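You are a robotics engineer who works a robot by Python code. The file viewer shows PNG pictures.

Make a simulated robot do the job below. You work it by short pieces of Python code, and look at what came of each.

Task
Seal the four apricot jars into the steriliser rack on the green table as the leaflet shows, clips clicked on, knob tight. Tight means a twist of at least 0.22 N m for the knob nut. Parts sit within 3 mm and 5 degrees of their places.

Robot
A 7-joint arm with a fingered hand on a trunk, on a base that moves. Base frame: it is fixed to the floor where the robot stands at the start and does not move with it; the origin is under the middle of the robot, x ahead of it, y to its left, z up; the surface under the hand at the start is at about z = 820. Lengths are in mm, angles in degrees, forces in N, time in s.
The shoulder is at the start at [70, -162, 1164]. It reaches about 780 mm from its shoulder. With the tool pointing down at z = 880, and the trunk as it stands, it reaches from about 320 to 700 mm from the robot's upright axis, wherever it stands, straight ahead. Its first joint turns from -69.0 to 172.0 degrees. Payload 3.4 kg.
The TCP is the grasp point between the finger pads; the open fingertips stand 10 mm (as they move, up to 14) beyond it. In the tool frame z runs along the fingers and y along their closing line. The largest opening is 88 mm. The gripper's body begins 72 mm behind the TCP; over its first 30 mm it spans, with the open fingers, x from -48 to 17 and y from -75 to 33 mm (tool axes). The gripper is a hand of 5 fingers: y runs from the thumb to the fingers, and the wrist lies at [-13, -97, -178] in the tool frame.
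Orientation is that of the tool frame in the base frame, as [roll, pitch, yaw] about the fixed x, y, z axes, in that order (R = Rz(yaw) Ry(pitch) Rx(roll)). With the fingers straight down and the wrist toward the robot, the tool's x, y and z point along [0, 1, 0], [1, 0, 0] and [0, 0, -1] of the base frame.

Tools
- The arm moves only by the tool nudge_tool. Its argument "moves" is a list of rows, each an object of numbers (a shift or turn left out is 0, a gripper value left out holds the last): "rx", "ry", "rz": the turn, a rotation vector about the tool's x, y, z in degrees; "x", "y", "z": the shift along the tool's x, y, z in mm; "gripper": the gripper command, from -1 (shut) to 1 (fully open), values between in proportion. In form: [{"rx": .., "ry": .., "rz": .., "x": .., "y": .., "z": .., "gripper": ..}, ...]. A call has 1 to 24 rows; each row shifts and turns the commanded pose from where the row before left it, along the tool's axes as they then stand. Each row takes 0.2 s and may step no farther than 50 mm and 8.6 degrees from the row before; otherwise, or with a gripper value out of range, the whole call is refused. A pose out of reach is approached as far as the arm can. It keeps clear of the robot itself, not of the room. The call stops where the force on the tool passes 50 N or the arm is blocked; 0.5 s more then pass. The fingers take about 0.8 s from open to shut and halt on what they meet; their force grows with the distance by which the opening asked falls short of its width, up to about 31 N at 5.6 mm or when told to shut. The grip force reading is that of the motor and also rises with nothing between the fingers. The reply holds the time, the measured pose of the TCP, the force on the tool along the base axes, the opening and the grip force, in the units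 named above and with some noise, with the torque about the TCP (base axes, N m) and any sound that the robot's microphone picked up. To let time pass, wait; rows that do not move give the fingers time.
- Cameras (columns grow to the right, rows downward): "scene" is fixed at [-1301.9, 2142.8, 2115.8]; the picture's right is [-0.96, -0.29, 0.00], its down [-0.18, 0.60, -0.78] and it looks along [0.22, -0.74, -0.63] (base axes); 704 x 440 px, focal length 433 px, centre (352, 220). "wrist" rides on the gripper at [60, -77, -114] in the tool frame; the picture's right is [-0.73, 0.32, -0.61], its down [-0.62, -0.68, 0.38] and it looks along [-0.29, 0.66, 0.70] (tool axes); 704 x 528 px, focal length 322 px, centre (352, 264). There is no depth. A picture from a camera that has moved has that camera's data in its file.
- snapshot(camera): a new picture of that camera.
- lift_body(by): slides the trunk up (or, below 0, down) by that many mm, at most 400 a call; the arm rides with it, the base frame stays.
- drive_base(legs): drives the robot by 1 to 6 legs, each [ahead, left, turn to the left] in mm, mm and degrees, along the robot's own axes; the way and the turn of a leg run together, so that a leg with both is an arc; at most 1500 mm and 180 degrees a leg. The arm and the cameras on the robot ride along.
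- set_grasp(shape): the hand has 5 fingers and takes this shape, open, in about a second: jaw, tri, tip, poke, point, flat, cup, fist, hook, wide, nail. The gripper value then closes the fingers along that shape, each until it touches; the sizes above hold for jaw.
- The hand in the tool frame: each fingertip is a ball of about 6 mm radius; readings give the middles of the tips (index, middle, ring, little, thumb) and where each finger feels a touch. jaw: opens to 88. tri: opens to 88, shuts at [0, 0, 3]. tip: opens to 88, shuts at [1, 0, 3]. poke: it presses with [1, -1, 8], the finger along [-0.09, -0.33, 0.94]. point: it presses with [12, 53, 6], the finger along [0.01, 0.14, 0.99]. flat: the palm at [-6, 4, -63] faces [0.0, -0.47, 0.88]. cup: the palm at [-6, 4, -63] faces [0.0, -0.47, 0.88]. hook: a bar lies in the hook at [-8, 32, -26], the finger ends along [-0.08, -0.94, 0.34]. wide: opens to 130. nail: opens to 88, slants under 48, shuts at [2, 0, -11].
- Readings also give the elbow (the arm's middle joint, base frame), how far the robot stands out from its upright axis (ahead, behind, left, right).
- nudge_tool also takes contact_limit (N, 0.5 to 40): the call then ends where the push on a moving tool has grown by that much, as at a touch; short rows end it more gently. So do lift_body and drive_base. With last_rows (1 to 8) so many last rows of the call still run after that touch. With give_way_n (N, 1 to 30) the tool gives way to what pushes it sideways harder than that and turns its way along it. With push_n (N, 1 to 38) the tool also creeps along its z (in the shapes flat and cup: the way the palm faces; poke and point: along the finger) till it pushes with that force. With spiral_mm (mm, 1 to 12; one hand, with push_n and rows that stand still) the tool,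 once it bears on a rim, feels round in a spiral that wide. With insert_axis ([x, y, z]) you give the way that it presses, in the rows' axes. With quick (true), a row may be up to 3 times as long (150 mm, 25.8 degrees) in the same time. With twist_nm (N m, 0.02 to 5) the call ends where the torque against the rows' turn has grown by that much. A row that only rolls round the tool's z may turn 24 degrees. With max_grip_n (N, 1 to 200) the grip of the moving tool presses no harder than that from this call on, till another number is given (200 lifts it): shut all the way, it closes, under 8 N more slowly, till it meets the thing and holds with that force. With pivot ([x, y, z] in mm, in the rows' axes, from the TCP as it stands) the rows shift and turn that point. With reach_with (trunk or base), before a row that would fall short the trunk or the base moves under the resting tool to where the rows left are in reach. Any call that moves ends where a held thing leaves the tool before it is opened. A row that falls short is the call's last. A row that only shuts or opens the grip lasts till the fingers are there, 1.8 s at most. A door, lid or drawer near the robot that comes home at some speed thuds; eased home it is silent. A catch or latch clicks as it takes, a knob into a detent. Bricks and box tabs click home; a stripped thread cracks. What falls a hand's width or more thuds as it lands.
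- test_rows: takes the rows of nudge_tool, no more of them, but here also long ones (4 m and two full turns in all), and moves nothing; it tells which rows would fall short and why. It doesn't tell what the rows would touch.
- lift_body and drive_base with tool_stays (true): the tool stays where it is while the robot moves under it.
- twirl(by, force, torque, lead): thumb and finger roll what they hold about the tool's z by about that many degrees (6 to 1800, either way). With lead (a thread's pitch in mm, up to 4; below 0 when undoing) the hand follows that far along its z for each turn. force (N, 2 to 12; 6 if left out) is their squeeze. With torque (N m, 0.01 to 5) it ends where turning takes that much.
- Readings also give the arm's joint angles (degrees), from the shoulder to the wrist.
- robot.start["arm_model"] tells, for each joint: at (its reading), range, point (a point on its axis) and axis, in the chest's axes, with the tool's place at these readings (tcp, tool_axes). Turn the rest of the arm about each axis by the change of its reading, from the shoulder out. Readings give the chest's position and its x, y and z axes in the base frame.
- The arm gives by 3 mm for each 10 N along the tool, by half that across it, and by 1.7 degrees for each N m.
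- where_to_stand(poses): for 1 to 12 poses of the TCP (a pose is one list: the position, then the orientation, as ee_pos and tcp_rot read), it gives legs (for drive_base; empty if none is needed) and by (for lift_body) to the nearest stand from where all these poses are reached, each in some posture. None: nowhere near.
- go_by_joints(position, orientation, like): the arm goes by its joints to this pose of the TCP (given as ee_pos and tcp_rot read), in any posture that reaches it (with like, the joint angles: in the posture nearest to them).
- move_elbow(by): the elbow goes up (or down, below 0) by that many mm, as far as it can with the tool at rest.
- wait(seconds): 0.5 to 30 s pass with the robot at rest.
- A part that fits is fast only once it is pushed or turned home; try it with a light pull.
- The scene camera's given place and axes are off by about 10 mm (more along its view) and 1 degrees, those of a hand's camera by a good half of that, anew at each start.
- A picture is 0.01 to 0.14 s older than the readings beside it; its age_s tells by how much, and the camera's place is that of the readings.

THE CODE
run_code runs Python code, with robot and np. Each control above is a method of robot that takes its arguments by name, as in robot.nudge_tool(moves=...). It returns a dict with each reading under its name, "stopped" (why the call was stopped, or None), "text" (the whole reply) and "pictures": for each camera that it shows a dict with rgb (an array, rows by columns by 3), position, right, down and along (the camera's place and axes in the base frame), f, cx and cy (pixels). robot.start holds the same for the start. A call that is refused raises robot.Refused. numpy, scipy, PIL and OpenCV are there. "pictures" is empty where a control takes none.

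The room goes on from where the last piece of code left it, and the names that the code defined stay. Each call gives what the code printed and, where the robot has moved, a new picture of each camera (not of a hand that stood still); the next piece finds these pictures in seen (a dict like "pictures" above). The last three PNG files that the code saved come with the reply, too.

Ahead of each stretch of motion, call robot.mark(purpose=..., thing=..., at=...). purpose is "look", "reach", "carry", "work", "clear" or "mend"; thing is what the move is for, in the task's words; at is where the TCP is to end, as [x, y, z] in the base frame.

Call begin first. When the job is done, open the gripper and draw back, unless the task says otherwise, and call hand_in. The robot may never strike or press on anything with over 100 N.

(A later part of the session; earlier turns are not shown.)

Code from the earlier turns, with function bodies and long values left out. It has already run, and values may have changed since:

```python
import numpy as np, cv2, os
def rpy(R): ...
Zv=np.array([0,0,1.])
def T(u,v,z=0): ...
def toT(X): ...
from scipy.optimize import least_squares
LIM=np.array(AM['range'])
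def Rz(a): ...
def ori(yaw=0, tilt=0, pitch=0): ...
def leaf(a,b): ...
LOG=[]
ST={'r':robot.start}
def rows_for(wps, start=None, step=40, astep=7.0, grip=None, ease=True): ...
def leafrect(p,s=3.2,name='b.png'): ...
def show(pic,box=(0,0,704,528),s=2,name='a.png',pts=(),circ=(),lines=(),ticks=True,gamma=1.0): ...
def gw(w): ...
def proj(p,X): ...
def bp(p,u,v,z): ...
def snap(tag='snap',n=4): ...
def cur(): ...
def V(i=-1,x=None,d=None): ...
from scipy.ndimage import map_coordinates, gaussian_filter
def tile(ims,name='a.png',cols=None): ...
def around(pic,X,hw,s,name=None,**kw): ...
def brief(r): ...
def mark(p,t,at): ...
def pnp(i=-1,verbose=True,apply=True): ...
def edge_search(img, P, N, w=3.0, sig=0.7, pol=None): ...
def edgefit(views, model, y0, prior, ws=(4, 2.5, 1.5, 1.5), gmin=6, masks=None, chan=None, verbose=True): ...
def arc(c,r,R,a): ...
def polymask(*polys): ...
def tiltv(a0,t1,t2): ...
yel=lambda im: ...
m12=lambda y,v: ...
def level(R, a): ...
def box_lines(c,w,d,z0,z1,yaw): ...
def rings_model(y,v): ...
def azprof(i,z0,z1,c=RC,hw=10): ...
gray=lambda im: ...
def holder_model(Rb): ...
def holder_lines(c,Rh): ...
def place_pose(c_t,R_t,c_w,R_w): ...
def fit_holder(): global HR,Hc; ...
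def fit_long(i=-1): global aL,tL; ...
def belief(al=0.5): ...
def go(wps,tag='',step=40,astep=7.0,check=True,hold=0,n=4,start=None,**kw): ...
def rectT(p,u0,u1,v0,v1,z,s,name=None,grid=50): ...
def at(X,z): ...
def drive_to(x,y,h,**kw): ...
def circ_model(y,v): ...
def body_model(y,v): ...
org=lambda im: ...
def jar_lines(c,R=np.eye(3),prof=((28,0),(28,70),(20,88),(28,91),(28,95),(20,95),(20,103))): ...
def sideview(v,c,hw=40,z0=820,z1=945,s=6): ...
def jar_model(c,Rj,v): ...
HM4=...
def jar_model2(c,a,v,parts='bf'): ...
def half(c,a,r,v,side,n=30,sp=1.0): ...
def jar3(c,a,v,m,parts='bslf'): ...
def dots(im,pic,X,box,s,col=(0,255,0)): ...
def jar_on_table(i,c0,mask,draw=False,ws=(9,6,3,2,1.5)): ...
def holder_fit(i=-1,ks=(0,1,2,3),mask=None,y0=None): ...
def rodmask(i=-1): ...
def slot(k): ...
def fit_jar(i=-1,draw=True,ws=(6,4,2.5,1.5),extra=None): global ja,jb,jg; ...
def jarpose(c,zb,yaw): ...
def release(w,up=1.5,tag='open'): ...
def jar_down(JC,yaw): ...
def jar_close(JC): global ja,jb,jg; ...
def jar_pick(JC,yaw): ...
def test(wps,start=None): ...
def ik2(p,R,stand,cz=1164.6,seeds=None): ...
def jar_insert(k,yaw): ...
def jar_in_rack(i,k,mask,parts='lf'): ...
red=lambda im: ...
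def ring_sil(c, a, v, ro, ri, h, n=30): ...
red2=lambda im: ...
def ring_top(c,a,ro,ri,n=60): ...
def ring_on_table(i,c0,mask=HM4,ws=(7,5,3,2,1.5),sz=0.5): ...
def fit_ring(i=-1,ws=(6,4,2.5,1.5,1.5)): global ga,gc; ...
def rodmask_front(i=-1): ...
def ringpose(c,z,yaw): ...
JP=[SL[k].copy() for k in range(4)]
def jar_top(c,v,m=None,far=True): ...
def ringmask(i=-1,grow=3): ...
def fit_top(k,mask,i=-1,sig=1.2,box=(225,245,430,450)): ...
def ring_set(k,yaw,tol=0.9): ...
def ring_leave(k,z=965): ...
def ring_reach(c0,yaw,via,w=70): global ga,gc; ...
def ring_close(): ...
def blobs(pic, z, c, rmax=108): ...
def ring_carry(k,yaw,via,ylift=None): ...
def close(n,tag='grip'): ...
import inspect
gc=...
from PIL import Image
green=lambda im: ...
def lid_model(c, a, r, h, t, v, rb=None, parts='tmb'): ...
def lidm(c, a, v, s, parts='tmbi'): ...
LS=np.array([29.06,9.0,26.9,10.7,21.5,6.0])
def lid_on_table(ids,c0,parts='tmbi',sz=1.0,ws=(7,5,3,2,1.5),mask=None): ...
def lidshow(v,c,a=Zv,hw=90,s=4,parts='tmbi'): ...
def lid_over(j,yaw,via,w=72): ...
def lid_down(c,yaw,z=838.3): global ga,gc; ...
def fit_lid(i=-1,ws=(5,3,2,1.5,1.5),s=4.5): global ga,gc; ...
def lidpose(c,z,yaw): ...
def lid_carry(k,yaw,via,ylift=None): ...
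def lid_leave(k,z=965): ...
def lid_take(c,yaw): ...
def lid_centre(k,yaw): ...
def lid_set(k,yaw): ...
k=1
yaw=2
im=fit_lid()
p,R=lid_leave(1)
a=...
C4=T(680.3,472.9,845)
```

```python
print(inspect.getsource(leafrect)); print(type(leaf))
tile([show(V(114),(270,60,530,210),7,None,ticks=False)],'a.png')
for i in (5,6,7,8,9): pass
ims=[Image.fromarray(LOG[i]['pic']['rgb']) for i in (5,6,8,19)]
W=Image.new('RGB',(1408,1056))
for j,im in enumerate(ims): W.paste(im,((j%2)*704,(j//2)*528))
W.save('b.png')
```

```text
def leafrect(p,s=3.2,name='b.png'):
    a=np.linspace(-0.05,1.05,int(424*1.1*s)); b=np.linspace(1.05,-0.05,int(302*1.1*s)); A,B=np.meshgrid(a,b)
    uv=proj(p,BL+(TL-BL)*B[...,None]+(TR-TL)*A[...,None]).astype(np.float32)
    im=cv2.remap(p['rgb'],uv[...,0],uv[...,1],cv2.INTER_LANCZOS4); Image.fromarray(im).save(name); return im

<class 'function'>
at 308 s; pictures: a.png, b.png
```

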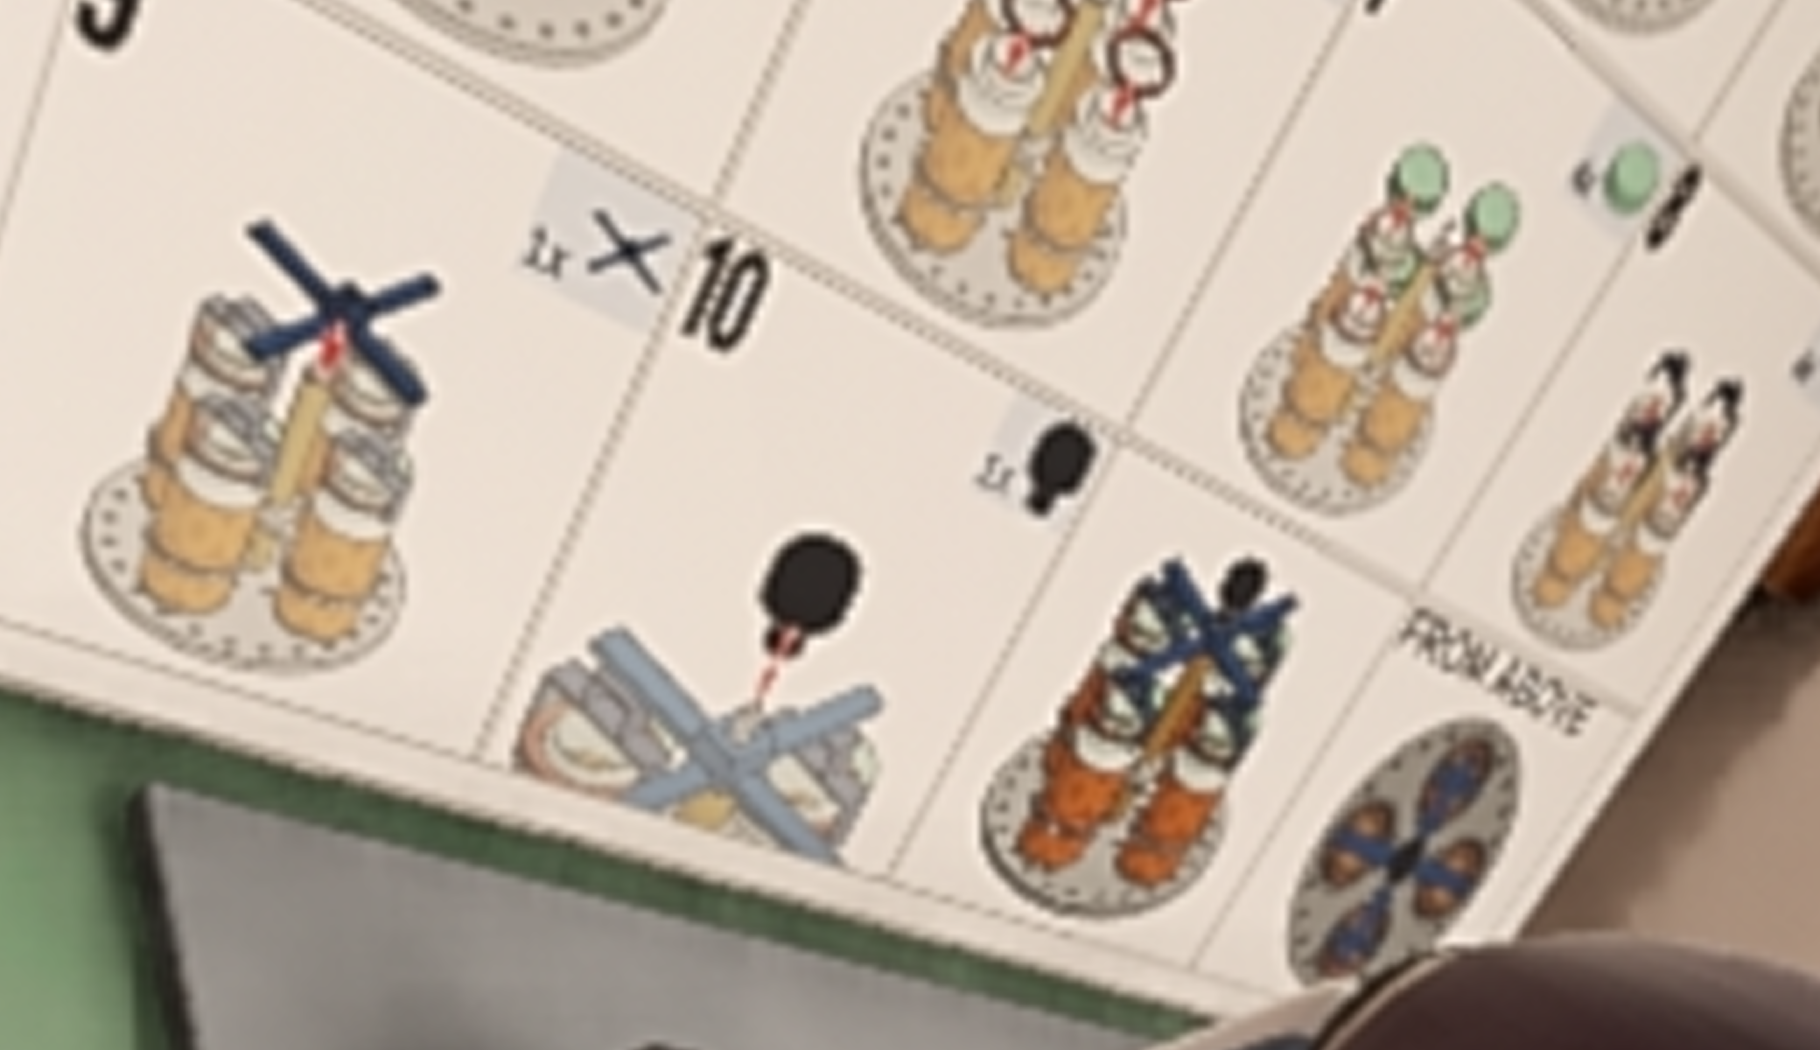

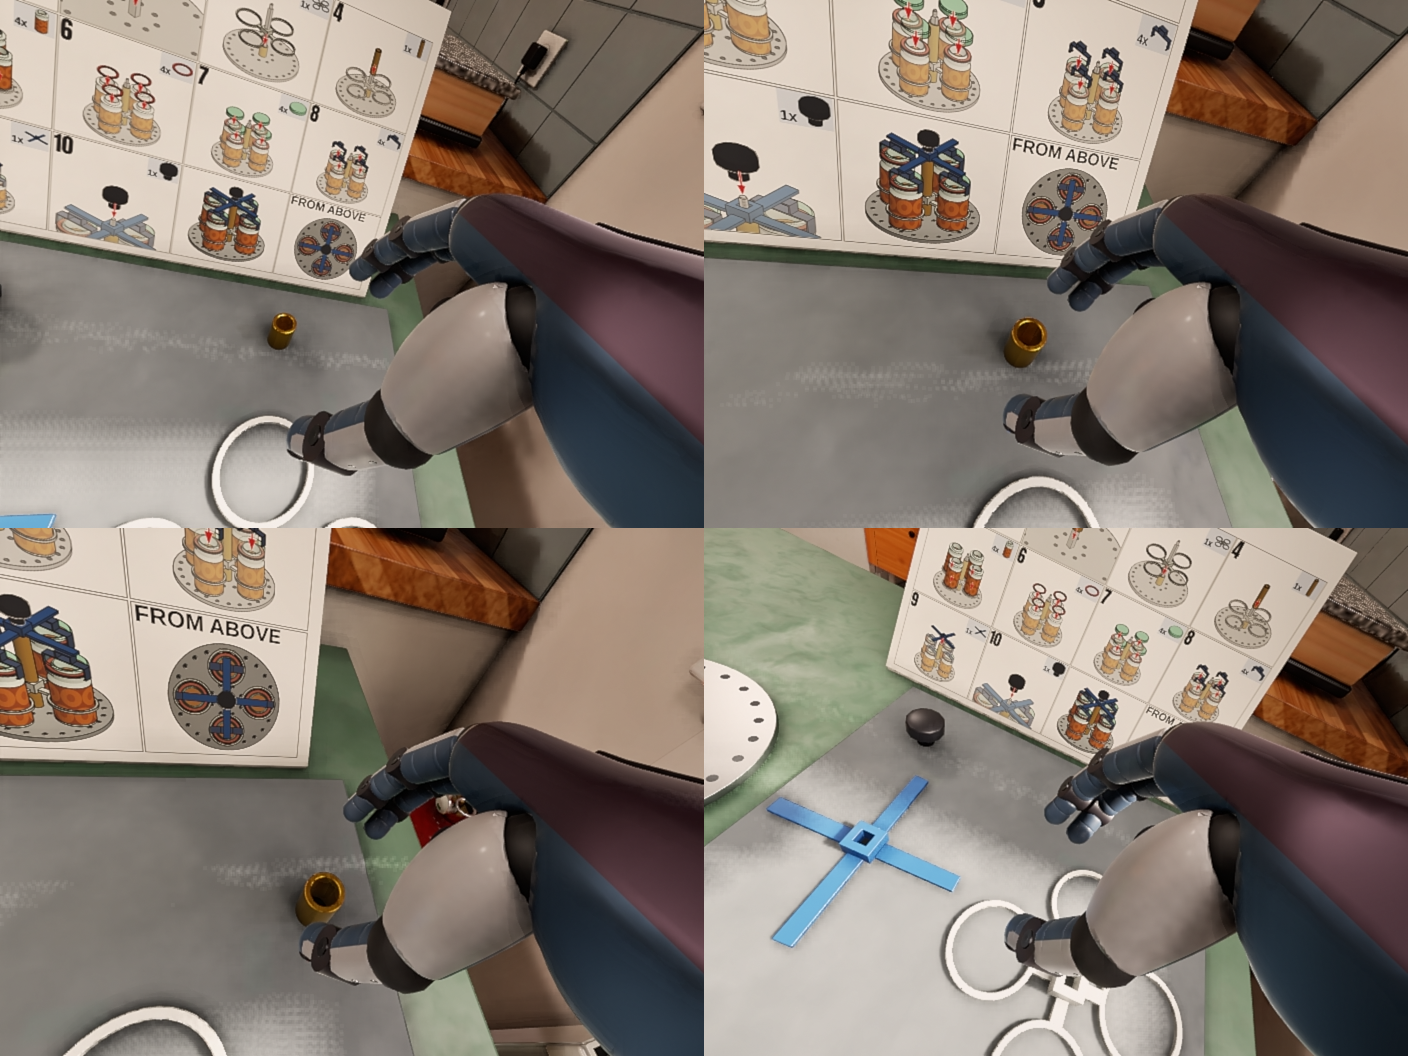

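```python
ims=[show(V(8),(155,100,295,240),6.5,None,ticks=False,gamma=0.7),show(V(6),(160,110,300,250),6.5,None,ticks=False,gamma=0.7)]
tile(ims,'a.png')
tile([show(V(7),(0,0,704,300),2.5,None,ticks=False,gamma=0.8)],'b.png')
```

```text
at 308 s; pictures: a.png, b.png
```

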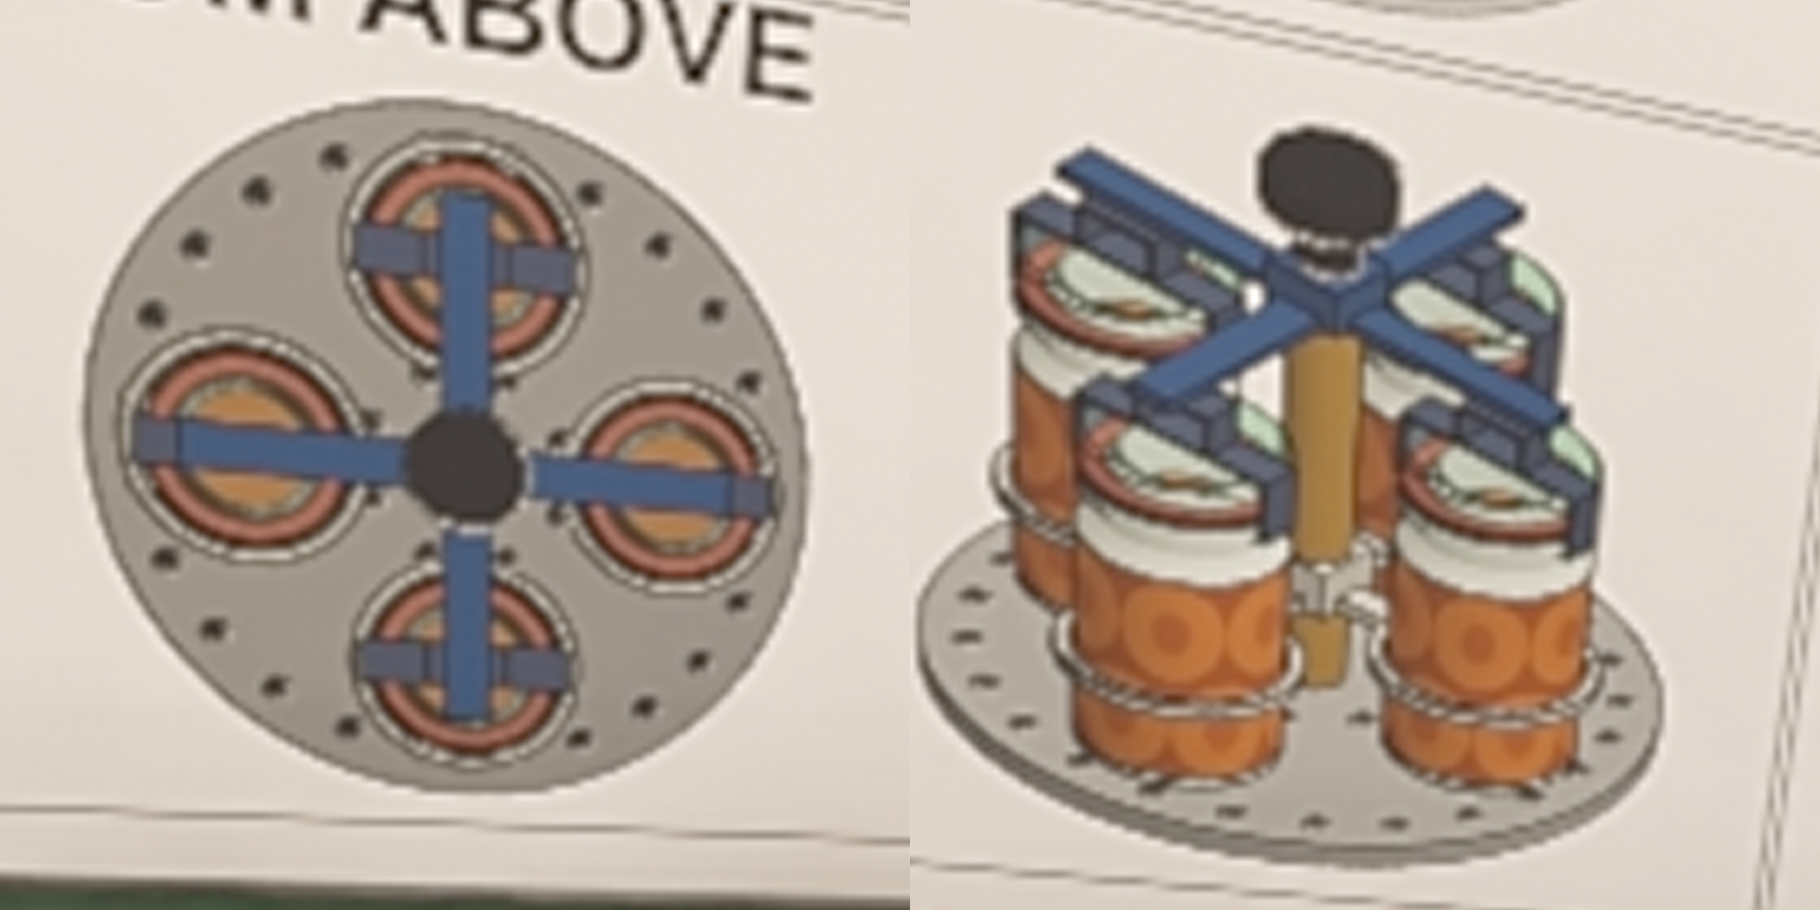

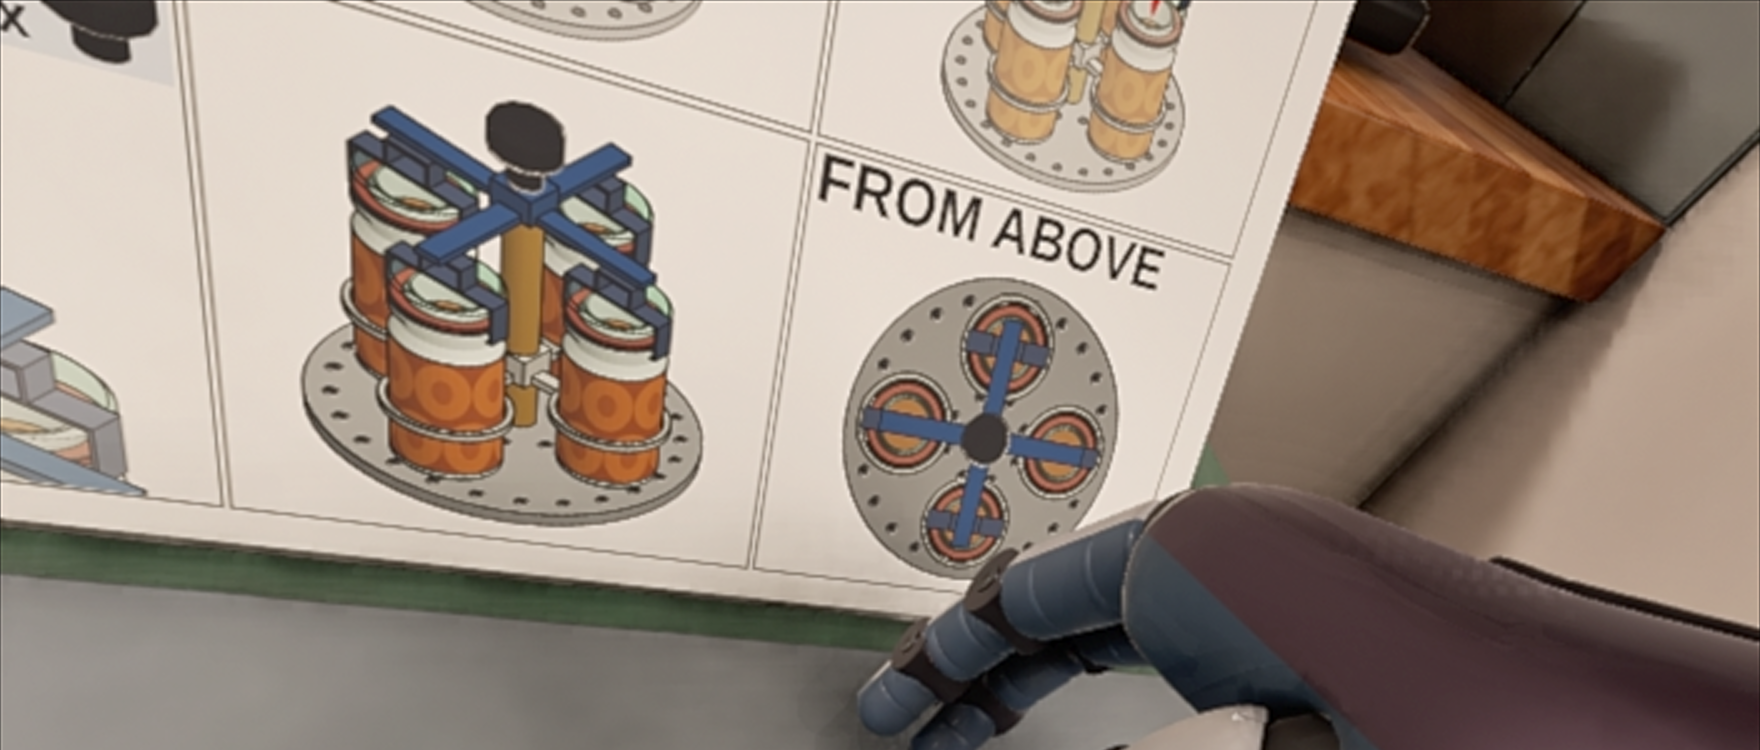

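```python
CP0=[T(457,328,860),T(457,422,860),T(457,611,860),T(680.3,472.9,860)]
def stand(u,v,h=12.5): q=T(u,v,0); return (q[0],q[1],h)
sd=[[104,30,-118,90,-115,60,-100],[110,80,-122,100,-120,60,-120],[80,60,-120,100,-160,60,-40]]
print(LIM)
for st,cz in [((88,581),1214),((88,581),1300),((30,581),1260),((0,640),1260)]:
    for tilt in (0,20,35):
        o=[ik2(c,ori(-77.5,tilt),stand(*st),cz,sd)[0] for c in CP0[:3]]+[ik2(CP0[3],ori(10,tilt),stand(*st),cz,sd)[0]]+[ik2(at(JP[k],949),ori(-71,tilt),stand(*st),cz,sd)[0] for k in range(4)]
        print(st,cz,tilt,np.round(o))
```

```text
[[ -66.  170.]
 [ -23.  147.]
 [-147.  147.]
 [   2.  144.]
 [-164.  164.]
 [ -81.   81.]
 [-172.  172.]]
(88, 581) 1214 0 [ 1.  3.  5. 27. 12.  4.  3. 15.]
(88, 581) 1214 20 [-5. -2.  1. 30. 20.  9. 26. 25.]
(88, 581) 1214 35 [-13.  -9.  -5.  45.  17.   9.   7.  18.]
(88, 581) 1300 0 [ 4.  4.  3. 20. 20. 11. 14. 25.]
(88, 581) 1300 20 [-3. -2. -0. 26. 28. 17. 14. 27.]
(88, 581) 1300 35 [-10.  -8.  -5.  35.   8.  -2.  -6.   6.]
(30, 581) 1260 0 [ 5.  5.  2. 35. 13. 12. 13. 23.]
(30, 581) 1260 20 [ 1.  1.  2. 43. 29. 18. 23. 34.]
(30, 581) 1260 35 [-6. -5. -2. 13. 21.  9.  5. 20.]
(0, 640) 1260 0 [  7.   6.   4.  30. -90.  18.  21. -90.]
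(0, 640) 1260 20 [  5.   3.   4.  -4. -90.  27.  27. -90.]
(0, 640) 1260 35 [  0.  -3.  -1. -90.  33.  15.  14.  31.]
at 308 s; pictures: none, as the robot has not moved
```

```python
sc=robot.snapshot(camera='scene')['pictures']['scene']
print('trolley leg',toT(bp(sc,110,335,0)),'table leg',toT(bp(sc,162,316,0)),'trolley top corner',toT(bp(sc,66,203,900)),toT(bp(sc,66,203,850)))
for st,cz in [((88,581,12.5),1214),((88,581,12.5),1300),((88,581,12.5),1380),((88,581,-10),1300),((88,581,35),1300),((0,600,35),1300),((0,600,12.5),1300),((40,700,12.5),1300),((0,700,35),1300)]:
    for pitch in (-6,0,6):
        o=[ik2(c,ori(-77.5,5,pitch),stand(*st),cz,sd) for c in (CP0[0],CP0[2])]
        print(st,cz,pitch,[(round(m),np.round(q).astype(int).tolist()) for m,q in o])
```

```text
trolley leg [720.1 938.9   0. ] table leg [474.44 781.35   0.  ] trolley top corner [652.92 849.96 900.  ] [712.97 787.29 850.  ]
(88, 581, 12.5) 1214 -6 [(2, [99, 43, -144, 124, -120, 79, 2]), (8, [99, -14, -136, 98, -81, 73, 16])]
(88, 581, 12.5) 1214 0 [(0, [99, 36, -147, 123, -118, 81, 7]), (4, [98, -19, -138, 93, -77, 76, 13])]
(88, 581, 12.5) 1214 6 [(-2, [99, 29, -149, 121, -114, 83, 11]), (0, [97, -23, -140, 88, -72, 81, 11])]
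(88, 581, 12.5) 1300 -6 [(6, [82, 40, -139, 111, -129, 75, 3]), (7, [82, -14, -138, 85, -92, 74, 15])]
(88, 581, 12.5) 1300 0 [(3, [83, 33, -143, 109, -126, 78, 7]), (3, [81, -18, -141, 79, -87, 78, 12])]
(88, 581, 12.5) 1300 6 [(0, [83, 27, -146, 107, -122, 81, 10]), (-2, [79, -23, -144, 73, -83, 83, 9])]
(88, 581, 12.5) 1380 -6 [(11, [66, 36, -133, 94, -134, 70, 0]), (6, [65, -13, -138, 67, -102, 75, 8])]
(88, 581, 12.5) 1380 0 [(7, [67, 30, -137, 92, -131, 74, 4]), (2, [63, -18, -141, 59, -98, 79, 5])]
(88, 581, 12.5) 1380 6 [(3, [68, 24, -141, 89, -127, 78, 6]), (-3, [60, -23, -145, 50, -95, 84, 0])]
(88, 581, -10) 1300 -6 [(9, [83, 12, -138, 96, -121, 72, -8]), (-8, [70, -31, -131, 66, -103, 86, -3])]
(88, 581, -10) 1300 0 [(5, [83, 6, -141, 95, -119, 76, -5]), (-12, [67, -35, -134, 59, -102, 91, -6])]
(88, 581, -10) 1300 6 [(2, [83, 1, -144, 92, -116, 79, -2]), (-16, [63, -39, -138, 50, -102, 95, -9])]
(88, 581, 35) 1300 -6 [(5, [73, 71, -135, 120, -139, 76, 7]), (8, [83, 12, -139, 102, -98, 73, 30])]
(88, 581, 35) 1300 0 [(1, [76, 64, -141, 119, -136, 80, 13]), (6, [83, 6, -141, 97, -92, 75, 27])]
(88, 581, 35) 1300 6 [(-2, [77, 57, -146, 117, -131, 83, 18]), (3, [83, 1, -144, 92, -85, 78, 24])]
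(0, 600, 35) 1300 -6 [(4, [49, 73, -96, 103, -134, 77, -18]), (9, [83, 18, -137, 89, -97, 72, 11])]
(0, 600, 35) 1300 0 [(7, [78, 64, -135, 102, -128, 74, -6]), (6, [83, 13, -140, 84, -92, 75, 9])]
(0, 600, 35) 1300 6 [(4, [79, 58, -140, 100, -126, 77, -2]), (2, [82, 8, -143, 78, -87, 79, 7])]
(0, 600, 12.5) 1300 -6 [(11, [81, 37, -133, 91, -120, 70, -16]), (7, [80, -10, -138, 67, -91, 74, -5])]
(0, 600, 12.5) 1300 0 [(8, [82, 32, -137, 89, -119, 73, -12]), (2, [79, -15, -141, 61, -87, 79, -7])]
(0, 600, 12.5) 1300 6 [(5, [82, 27, -140, 87, -118, 76, -9]), (-2, [76, -20, -145, 53, -84, 83, -10])]
(40, 700, 12.5) 1300 -6 [(14, [77, 56, -128, 95, -131, 67, -25]), (8, [84, 7, -139, 93, -105, 73, 7])]
(40, 700, 12.5) 1300 0 [(10, [79, 51, -133, 95, -132, 71, -19]), (5, [83, 2, -142, 89, -100, 76, 7])]
(40, 700, 12.5) 1300 6 [(6, [80, 46, -137, 94, -132, 75, -14]), (2, [83, -3, -145, 85, -96, 79, 6])]
(0, 700, 35) 1300 -6 [(21, [63, 81, -116, 94, -131, 60, -26]), (8, [83, 36, -137, 100, -110, 73, 10])]
(0, 700, 35) 1300 0 [(15, [68, 78, -123, 95, -134, 66, -20]), (5, [83, 31, -140, 97, -106, 76, 11])]
(0, 700, 35) 1300 6 [(10, [71, 73, -130, 94, -135, 71, -15]), (3, [83, 25, -143, 93, -101, 78, 11])]
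at 308 s; pictures: none, as the robot has not moved
```

```python
sdf=[[90,60,-110,100,60,-50,0],[100,80,-120,100,30,-40,-30],[80,30,-90,90,90,-50,30],[70,60,-60,100,0,-40,0]]
for st,cz in [((88,581,12.5),1214),((50,450,12.5),1214),((30,380,12.5),1214),((50,300,12.5),1214)]:
    print(st,cz)
    for nm,c,yw in [('C1',CP0[0],102.5),('C2',CP0[1],102.5),('C3',CP0[2],102.5),('C4',CP0[3],10.1)]+[('S%d'%k,at(JP[k],949),109) for k in range(4)]:
        m,q=ik2(c,ori(yw,0),stand(*st),cz,sdf); print('   ',nm,round(m),None if q is None else np.round(q).astype(int).tolist())
```

```text
(88, 581, 12.5) 1214
    C1 34 [73, 73, -105, 102, 121, -47, -84]
    C2 33 [70, 64, -102, 111, 104, -40, -59]
    C3 33 [70, 34, -103, 111, 73, -38, -12]
    C4 31 [81, 30, -112, 84, 42, -50, 83]
    S0 -90 [84, 46, -122, 12, 151, -97, -133]
    S1 -90 [87, 47, -138, 20, 166, -98, -133]
    S2 -90 [84, 55, -136, 15, 162, -104, -142]
    S3 -90 [84, 53, -122, 12, 149, -99, -140]
(50, 450, 12.5) 1214
    C1 40 [72, 55, -103, 104, 105, -40, -56]
    C2 39 [72, 41, -102, 105, 90, -38, -34]
    C3 32 [70, 9, -99, 88, 78, -41, -12]
    C4 28 [79, 5, -110, 58, 51, -51, 79]
    S0 -90 [81, 35, -96, 12, 131, -96, -120]
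    S1 6 [96, 50, -126, 56, 150, -75, -109]
    S2 3 [101, 61, -133, 61, 150, -78, -116]
    S3 -90 [81, 43, -103, 12, 136, -100, -128]
(30, 380, 12.5) 1214
    C1 42 [73, 43, -102, 100, 99, -39, -44]
    C2 43 [73, 28, -102, 97, 89, -38, -27]
    C3 18 [66, -5, -92, 68, 80, -46, -21]
    C4 8 [70, -15, -90, 22, 46, -49, 57]
    S0 -90 [82, 28, -97, 12, 132, -93, -115]
    S1 12 [94, 45, -119, 62, 146, -69, -99]
    S2 11 [99, 58, -126, 71, 145, -70, -104]
    S3 -90 [82, 36, -103, 13, 138, -98, -122]
(50, 300, 12.5) 1214
    C1 41 [72, 32, -102, 103, 84, -38, -23]
    C2 39 [72, 16, -102, 93, 79, -39, -13]
    C3 2 [63, -21, -90, 49, 79, -47, -24]
    C4 -90 [72, -29, -123, 12, 76, -45, 63]
    S0 4 [89, 32, -119, 39, 151, -77, -103]
    S1 22 [93, 45, -113, 78, 136, -59, -83]
    S2 21 [97, 60, -118, 89, 134, -60, -87]
    S3 8 [95, 47, -123, 57, 149, -73, -105]
at 308 s; pictures: none, as the robot has not moved
```

```python
def box_edges(b,ns):
    lo,hi=np.array(b[0],float),np.array(b[1],float); X=[];Tg=[]
    for ax in range(3):
        n=ns[ax]
        if n==0: continue
        o=[k for k in range(3) if k!=ax]; ts=(np.arange(n)+0.5)/n
        for s0 in (0,1):
            for s1 in (0,1):
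                P=np.zeros((n,3)); P[:,ax]=lo[ax]+ts*(hi[ax]-lo[ax]); P[:,o[0]]=(lo,hi)[s0][o[0]]; P[:,o[1]]=(lo,hi)[s1][o[1]]
                X.append(P); Tg.append(np.tile(np.eye(3)[ax],(n,1)))
    return np.vstack(X),np.vstack(Tg)
def boxes_pts(B,c,R):
    o=[box_edges(b[:2],b[2]) for b in B]
    return c+np.vstack([x[0] for x in o])@R.T,np.vstack([x[1] for x in o])@R.T
def boxes_mask(B,c,R,v,s=3):
    m=np.zeros((528*s,704*s),np.uint8)
    for b in B:
        C=np.array([[b[i][0],b[j][1],b[k][2]] for i in (0,1) for j in (0,1) for k in (0,1)],float)@R.T+c
        q=(proj(v,C)+0.5)*s-0.5
        cv2.fillConvexPoly(m,cv2.convexHull(np.round(np.clip(q,-9000,9000)*8).astype(np.int32)),1,8,3)
    return m
def silfit(views,pose,y0,prior,ws=(5,3,2,1.5),gmin=8,masks=None,chan=None,verbose=True,dark=True):
    # pose(y,k)->(B,c,R); fits the outline of a union of boxes
    y0=np.array(y0,float); y=y0.copy(); prior=np.array(prior,float)
    imgs=[gaussian_filter((v['rgb'].astype(np.float32) if chan is None else chan(v['rgb'].astype(np.float32))),(0.6,0.6,0)) for v in views]
    for w in ws:
        obs=[]
        for k,v in enumerate(views):
            B,c,R=pose(y,k); X,Tg=boxes_pts(B,c,R); P=proj(v,X); t=proj(v,X+0.05*Tg)-P; t/=np.linalg.norm(t,axis=1,keepdims=True)+1e-9; N=np.stack([t[:,1],-t[:,0]],1)
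            m=boxes_mask(B,c,R,v); f=lambda Q:m[np.clip(np.round((Q[:,1]+0.5)*3-0.5),0,528*3-1).astype(int),np.clip(np.round((Q[:,0]+0.5)*3-0.5),0,704*3-1).astype(int)]
            a1,a2,b1,b2=f(P+0.8*N),f(P+2.5*N),f(P-0.8*N),f(P-2.5*N)
            ok=((a1==0)&(a2==0)&(b1==1))|((b1==0)&(b2==0)&(a1==1))
            off,g=edge_search(imgs[k],P,N,w); ok&=(g>gmin)&(P[:,0]>3)&(P[:,0]<700)&(P[:,1]>3)&(P[:,1]<524)
            if masks is not None and masks[k] is not None: ok&=masks[k][np.clip(P[:,1],0,527).astype(int),np.clip(P[:,0],0,703).astype(int)]==0
            obs.append((P+off[:,None]*N,N,ok))
        E=lambda yy:np.concatenate([((proj(v,boxes_pts(*pose(yy,k))[0])-Q)*N).sum(1)[ok] for k,(v,(Q,N,ok)) in enumerate(zip(views,obs))])
        def res(yy):
            e=E(yy)/0.4; return np.r_[e/np.sqrt(1+(e/1.5)**2)**0.85,(yy-y0)/prior]
        s=least_squares(res,y,x_scale=np.minimum(prior,2),max_nfev=25); y=s.x
    e=E(y); ST['obs']=obs; ST['fitq']=(len(e),float(np.median(np.abs(e))) if len(e) else 9)
    if verbose: print('fit',y.round(2).tolist(),'sd',np.sqrt(np.diag(np.linalg.inv(s.jac.T@s.jac))).round(2).tolist(),'n',len(e),'med',np.median(np.abs(e)).round(2))
    return y
def clipB(s):
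    L,W,H,t,l,H2,tp,toe=s; w=W/2; B=[((-L/2,-w,H-t),(L/2,w,H),(30,7,0)),((-l/2,-w,H2-tp),(l/2,w,H2),(12,7,0))]
    for g in (1,-1):
        a=lambda x0,x1:(min(g*x0,g*x1),max(g*x0,g*x1))
        x=a(L/2-t,L/2); B.append(((x[0],-w,0),(x[1],w,H),(0,7,10)))
        x=a(l/2-tp,l/2); B.append(((x[0],-w,H),(x[1],w,H2),(0,0,6)))
        x=a(L/2-toe,L/2); B.append(((x[0],-w,0),(x[1],w,1.5),(1,7,0)))
    return B
def silshow(v,B,c,R,hw=90,s=4.5,k=0,gamma=0.7,ctr=None):
    u_,v_=proj(v,c+R[:,2]*15 if ctr is None else ctr); box=(int(u_-hw),int(v_-hw),int(u_-hw)+2*hw,int(v_-hw)+2*hw)
    X=boxes_pts(B,c,R)[0]; ok=ST['obs'][k][2]
    return dots(show(v,box,s,None,gamma=gamma),v,X[ok] if len(ok)==len(X) else X,box,s,(255,0,0))
logc=lambda im:60*np.log(im+25)
ids=[83,84,58,57,100,117]; vs=[V(i) for i in ids]
CS=np.array([62.5,13.7,21,1.2,24,33.5,1.5,3])
def pz(y,k): return clipB(y[4:12]),y[:3]+y[12+3*k:15+3*k],Rz(y[3])
y=silfit(vs,pz,[*T(680.3,472.9,828.6),10.1,*CS,*np.zeros(18)],[2,2,0.7,3,2,1,2,0.5,2,2,0.5,1]+[0.5]*18,masks=[HM4]*6,chan=logc,ws=(4,3,2,1.5))
tile([silshow(vs[k],*pz(y,k),hw=110 if k<4 else 55,s=2.8 if k<4 else 5.6,k=k) for k in range(6)],'a.png',3)
```

```text
fit [562.0, 608.64, 828.61, 10.09, 62.44, 13.35, 20.36, 1.25, 23.83, 33.09, 0.77, 3.51, -0.16, 0.14, 0.39, -0.01, 0.01, -0.31, -0.12, 0.26, 0.25, -0.16, 0.02, 0.08, 0.75, -0.44, -0.04, -0.29, -0.02, -0.36] sd [0.24, 0.22, 0.39, 0.03, 0.16, 0.04, 0.16, 0.07, 0.08, 0.15, 0.14, 0.04, 0.22, 0.21, 0.22, 0.21, 0.21, 0.22, 0.22, 0.21, 0.24, 0.22, 0.21, 0.31, 0.22, 0.31, 0.25, 0.39, 0.24, 0.29] n 997 med 0.21
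at 308 s; pictures: a.png
```

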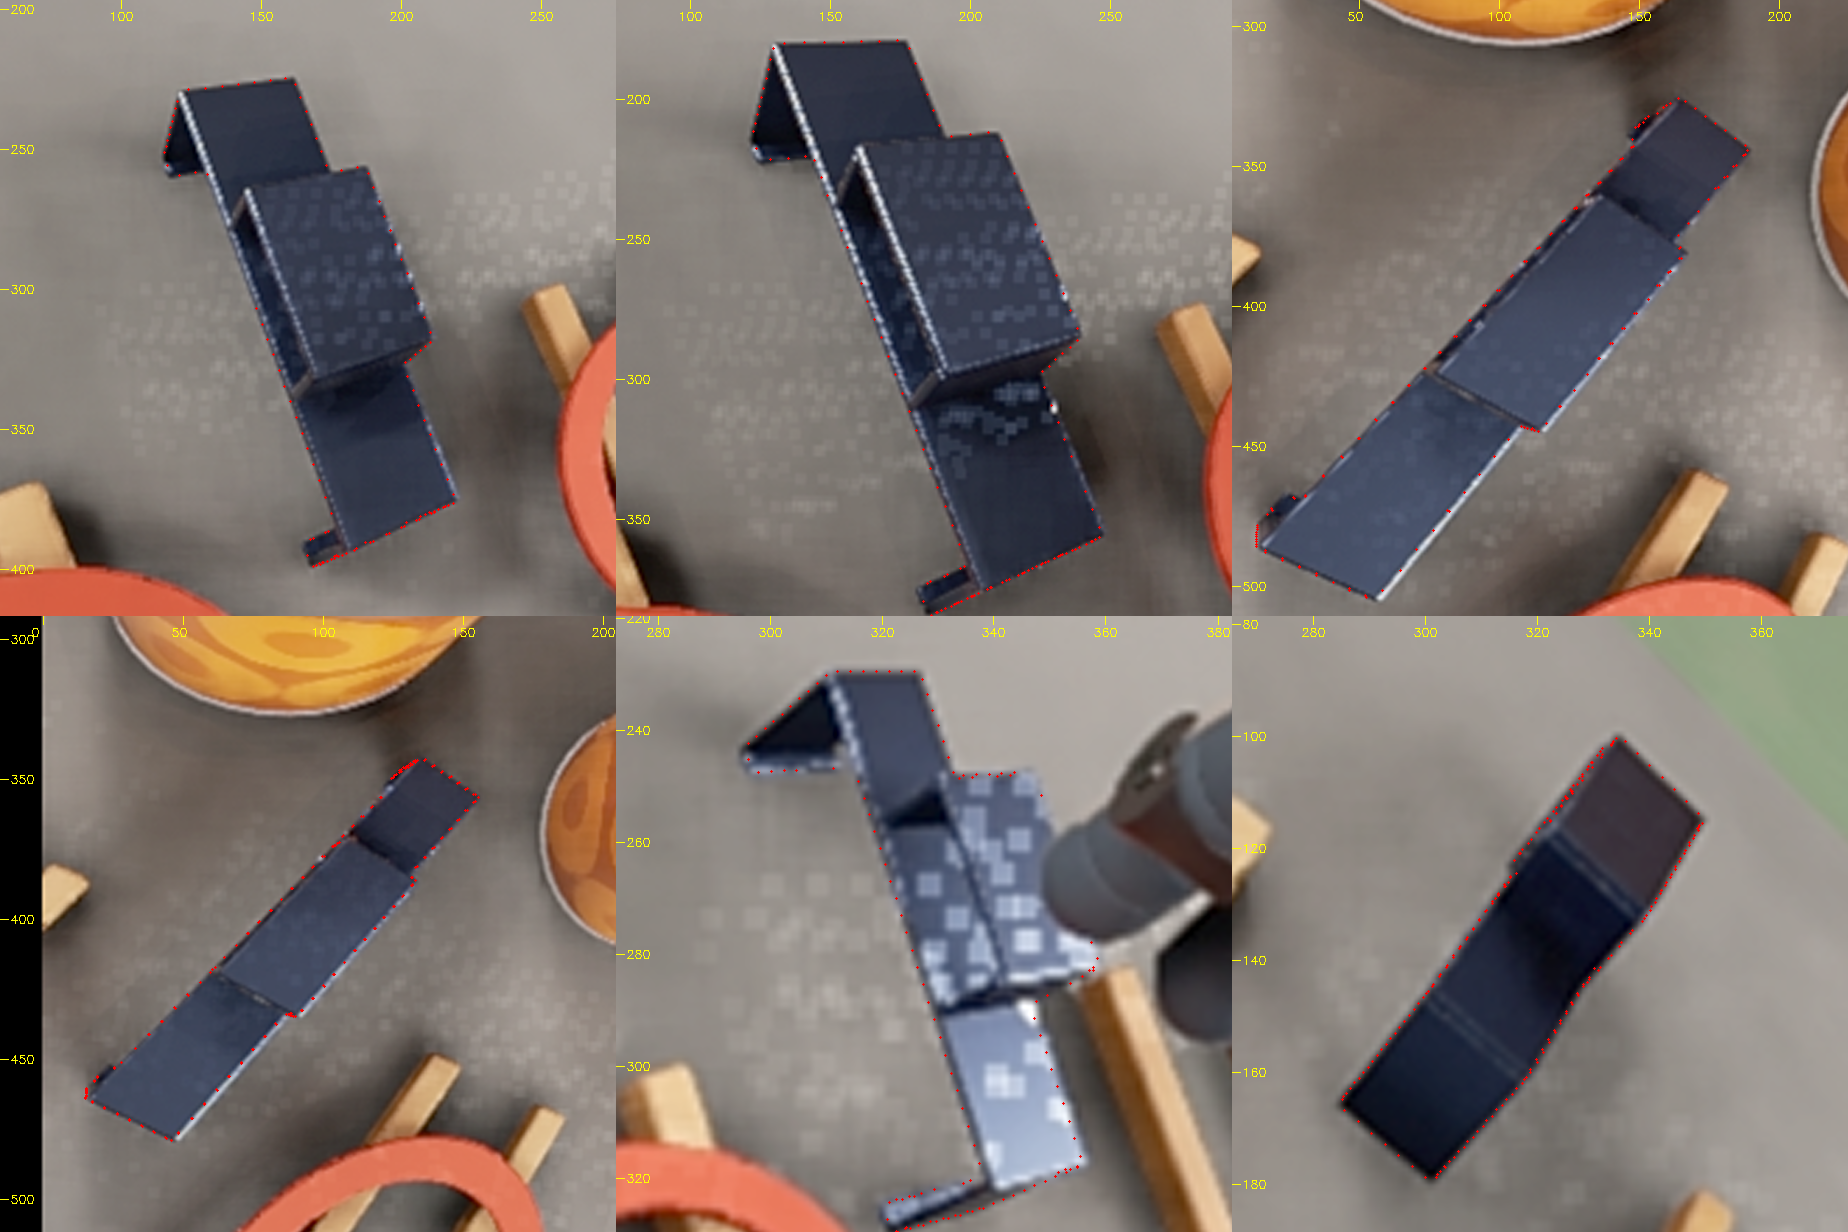

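```python
CS=np.array([62.6,13.6,20.5,1.25,24,33.2,1.2,3.4]); CB=clipB(CS)
CP=[T(457,328,828.5),T(457,422,828.5),T(457,611,828.5),np.array([562.0,608.64,828.5])]; CY=[102.5,102.5,102.5,10.1]
p,R=cur()
path=[(T(620,330,970),ori(6,0)),(at(CP[3],900),ori(10.1,0)),(at(CP[3],860),ori(10.1,0)),(at(CP[3],920),ori(5,0)),(T(630,300,1000),ori(-25,0)),(T(600,150,1025),ori(-55,0)),(at(JP[3],1020),ori(-71,0)),(at(JP[3],946),ori(-71,0))]
rows=rows_for(path,step=400,astep=170,ease=False); print(robot.test_rows(moves=rows)['text'])
for cz in (1214,1260,1300):
    print(cz,[(round(m),np.round(q).astype(int).tolist()) for m,q in [ik2(w[0],w[1],ST['r']['robot x, y, heading'],cz,sd) for w in (path[2],path[-2],path[-1])]])
```

```text
every row is in reach
fingertips at the last pose, as now bent (base frame): [[576.0, 102.0, 942.0], [562.0, 97.0, 942.0], [533.0, 138.0, 991.0], [524.0, 136.0, 997.0], [541.0, 180.0, 942.0]]
1214 [(27, [83, 30, -115, 84, -137, 49, -95]), (8, [116, 67, -134, 71, -112, 73, -87]), (15, [99, 66, -126, 68, -116, 66, -82])]
1260 [(23, [77, 27, -117, 77, -141, 44, -92]), (12, [106, 67, -129, 70, -115, 69, -84]), (20, [89, 64, -121, 63, -117, 61, -79])]
1300 [(20, [73, 23, -119, 70, -144, 40, -89]), (16, [97, 66, -125, 67, -116, 65, -81]), (24, [80, 61, -117, 58, -118, 57, -78])]
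at 308 s; pictures: scene, wrist
```

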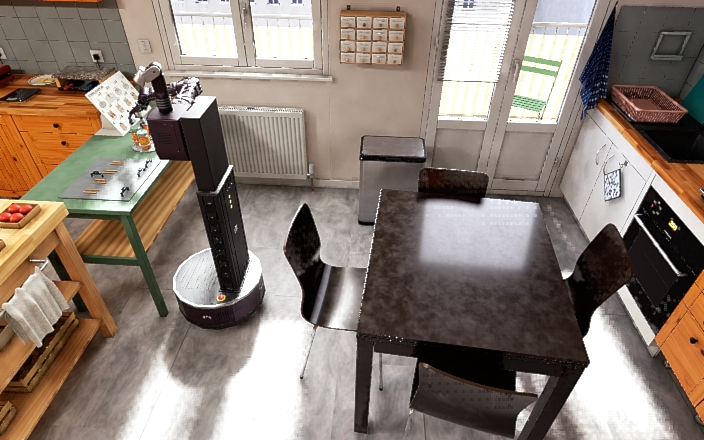

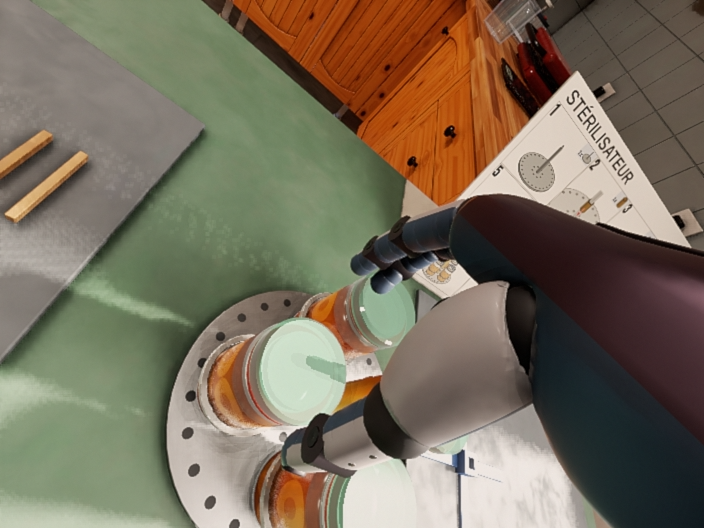

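```python
mark('reach','clip',at(CP[3],859.8))
r=robot.set_grasp(shape='tip'); ST['r']=r; ST['tgt']=None; snap('tip'); brief(r)
go([(T(620,330,965),ori(6,0),gw(40)),(at(CP[3],915)+T(-3,-14),ori(10.1,0)),(at(CP[3],885),ori(10.1,0))],'over clip',step=44)
show(V(),(200,200,480,480),4.5,'a.png',gamma=0.7,lines=[],pts=[])
v=V(); X=boxes_pts(CB,CP[3],Rz(10.1))[0]; box=(200,200,480,480); tile([dots(show(v,box,4.5,None,gamma=0.7),v,X,box,4.5,(255,0,0))],'a.png')
```

```text
t 308.4 stop None | pos [510.58 265.77 990.85] T [556.   148.96 990.85] F [0.4, 0.4, -0.4] M [-0.01, -0.03, -0.01] w 86.0 gf 0.0 q [107, 87, -115, 103, -111, 50, -146]
t 311.3 stop None | pos [560.68 609.88 884.53] T [679.39 474.07 884.53] F [0.0, 1.0, -1.0] M [-0.02, -0.03, -0.02] w 39.7 gf 0.0 q [85, 32, -113, 88, -135, 52, -97]
   log 139 over clip err [-1.32  1.24 -0.47] [0.07 0.08 0.1 ]
at 311 s; pictures: scene, wrist, a.png
```

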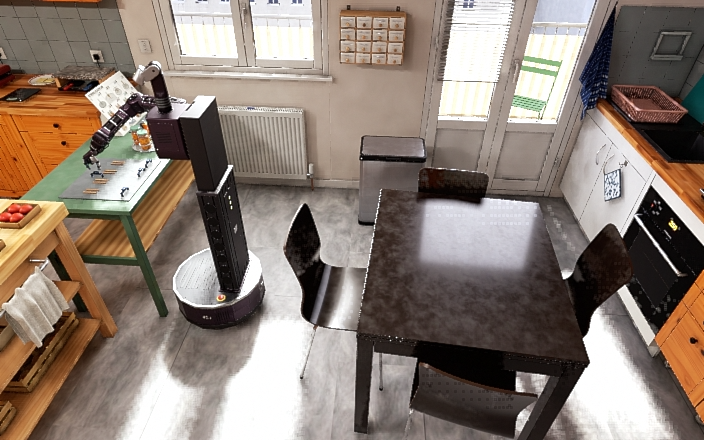

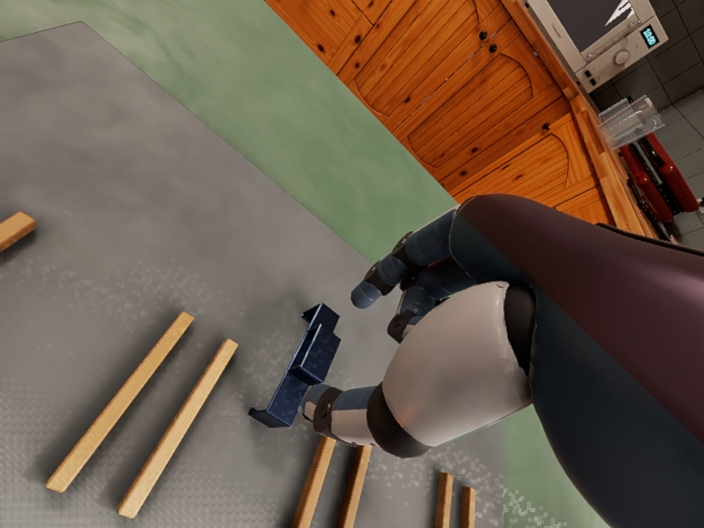

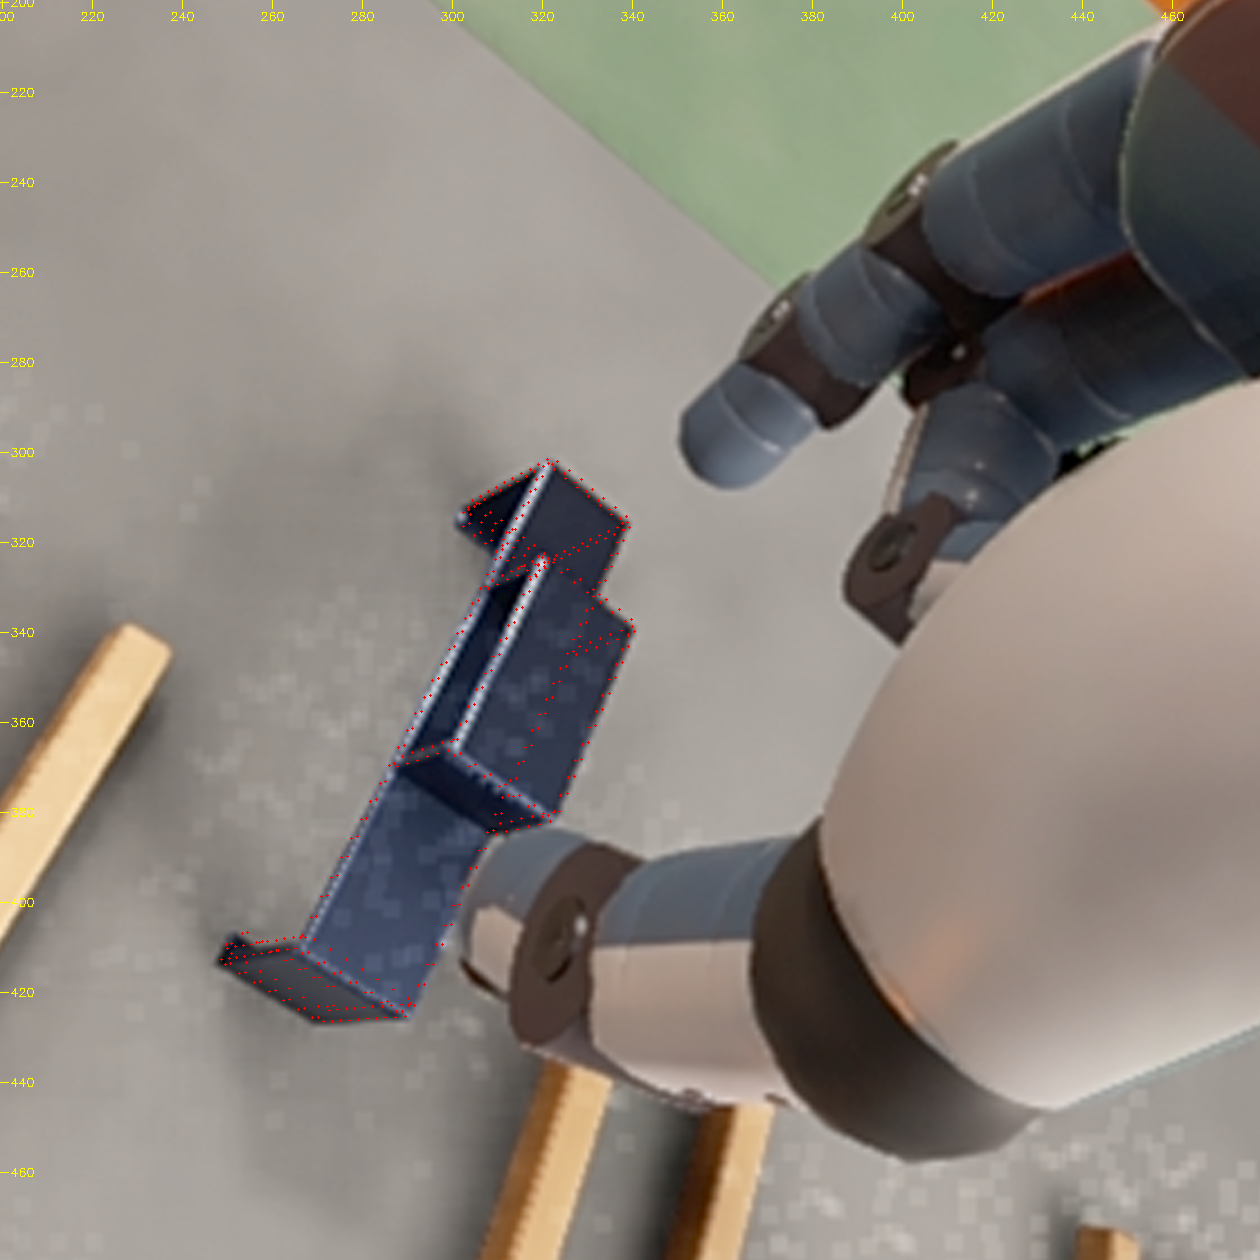

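```python
HM7=polymask([(297,385),(318,377),(375,378),(380,350),(381,320),(365,316),(344,306),(345,282),(400,222),(470,185),(704,210),(704,528),(600,528),(430,465),(330,450),(297,425)])
def clip_on_table(ids,c0,y0,mask=None,ws=(5,3,2,1.5),sz=0.7):
    y=silfit([V(i) for i in ids],lambda y,k:(CB,y[:3],Rz(y[3])),[*c0,y0],[3,3,sz,4],masks=[HM7 if mask is None else mask]*len(ids),chan=logc,ws=ws); return y[:3],y[3]
c,cy=clip_on_table([-1],CP[3],10.1); print(toT(c),cy)
def clip_down(c,cy,z=859.6):
    Rg=ori(cy,0); pg=at(c,z)-0.3*Rg[:,0]+0.2*Rg[:,1]
    go([(pg+[0,0,12],Rg),(pg,Rg,None,3.1)],'at clip',step=13,contact_limit=2,hold=1)
    c,cy=clip_on_table([-1],c,cy); p,R=cur(); print('clip in tool',R.T@(c-p),'yaw',cy,'tool',rpy(R),ST['r']['fingertips']); return c,cy
c,cy=clip_down(c,cy)
tile([silshow(V(),CB,c,Rz(cy),s=6)],'a.png')
```

```text
fit [561.7, 608.46, 827.92, 10.06] sd [0.07, 0.07, 0.15, 0.1] n 94 med 0.13
[680.08 472.46 827.92] 10.061644812244813
t 313.5 stop stopped in row 7: the force on the tool changed by as much as was asked; the commanded pose now lies on the row's line, as far along as the tool got | pos [561.89 607.96 859.75] T [680.16 471.93 859.75] F [-0.6, -0.4, 1.6] M [0.01, -0.03, -0.01] w 40.2 gf 0.0 q [82, 31, -114, 85, -138, 50, -96]
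    touch : [[3.1, 28.3, 10.0], None, None, None, None]
    stopped in row 7 : the force on the tool changed by as much as was asked; the commanded pose now lies on the row's line, as far along as the tool got
   log 140 at clip err [-0.06 -0.24  0.15] [ 0.07 -0.03  0.16]
fit [562.13, 607.92, 827.81, 10.18] sd [0.08, 0.07, 0.17, 0.1] n 78 med 0.13
clip in tool [-0.12  0.2  31.94] yaw 10.180669753662325 tool [179.96  -0.06 100.22] [[-0.1, 26.4, 3.4], [-8.5, -2.7, -40.3], [-20.3, -5.9, -45.5], [-30.5, -6.7, -52.4], [0.1, -27.0, 2.6]]
at 314 s; pictures: scene, wrist, a.png
```

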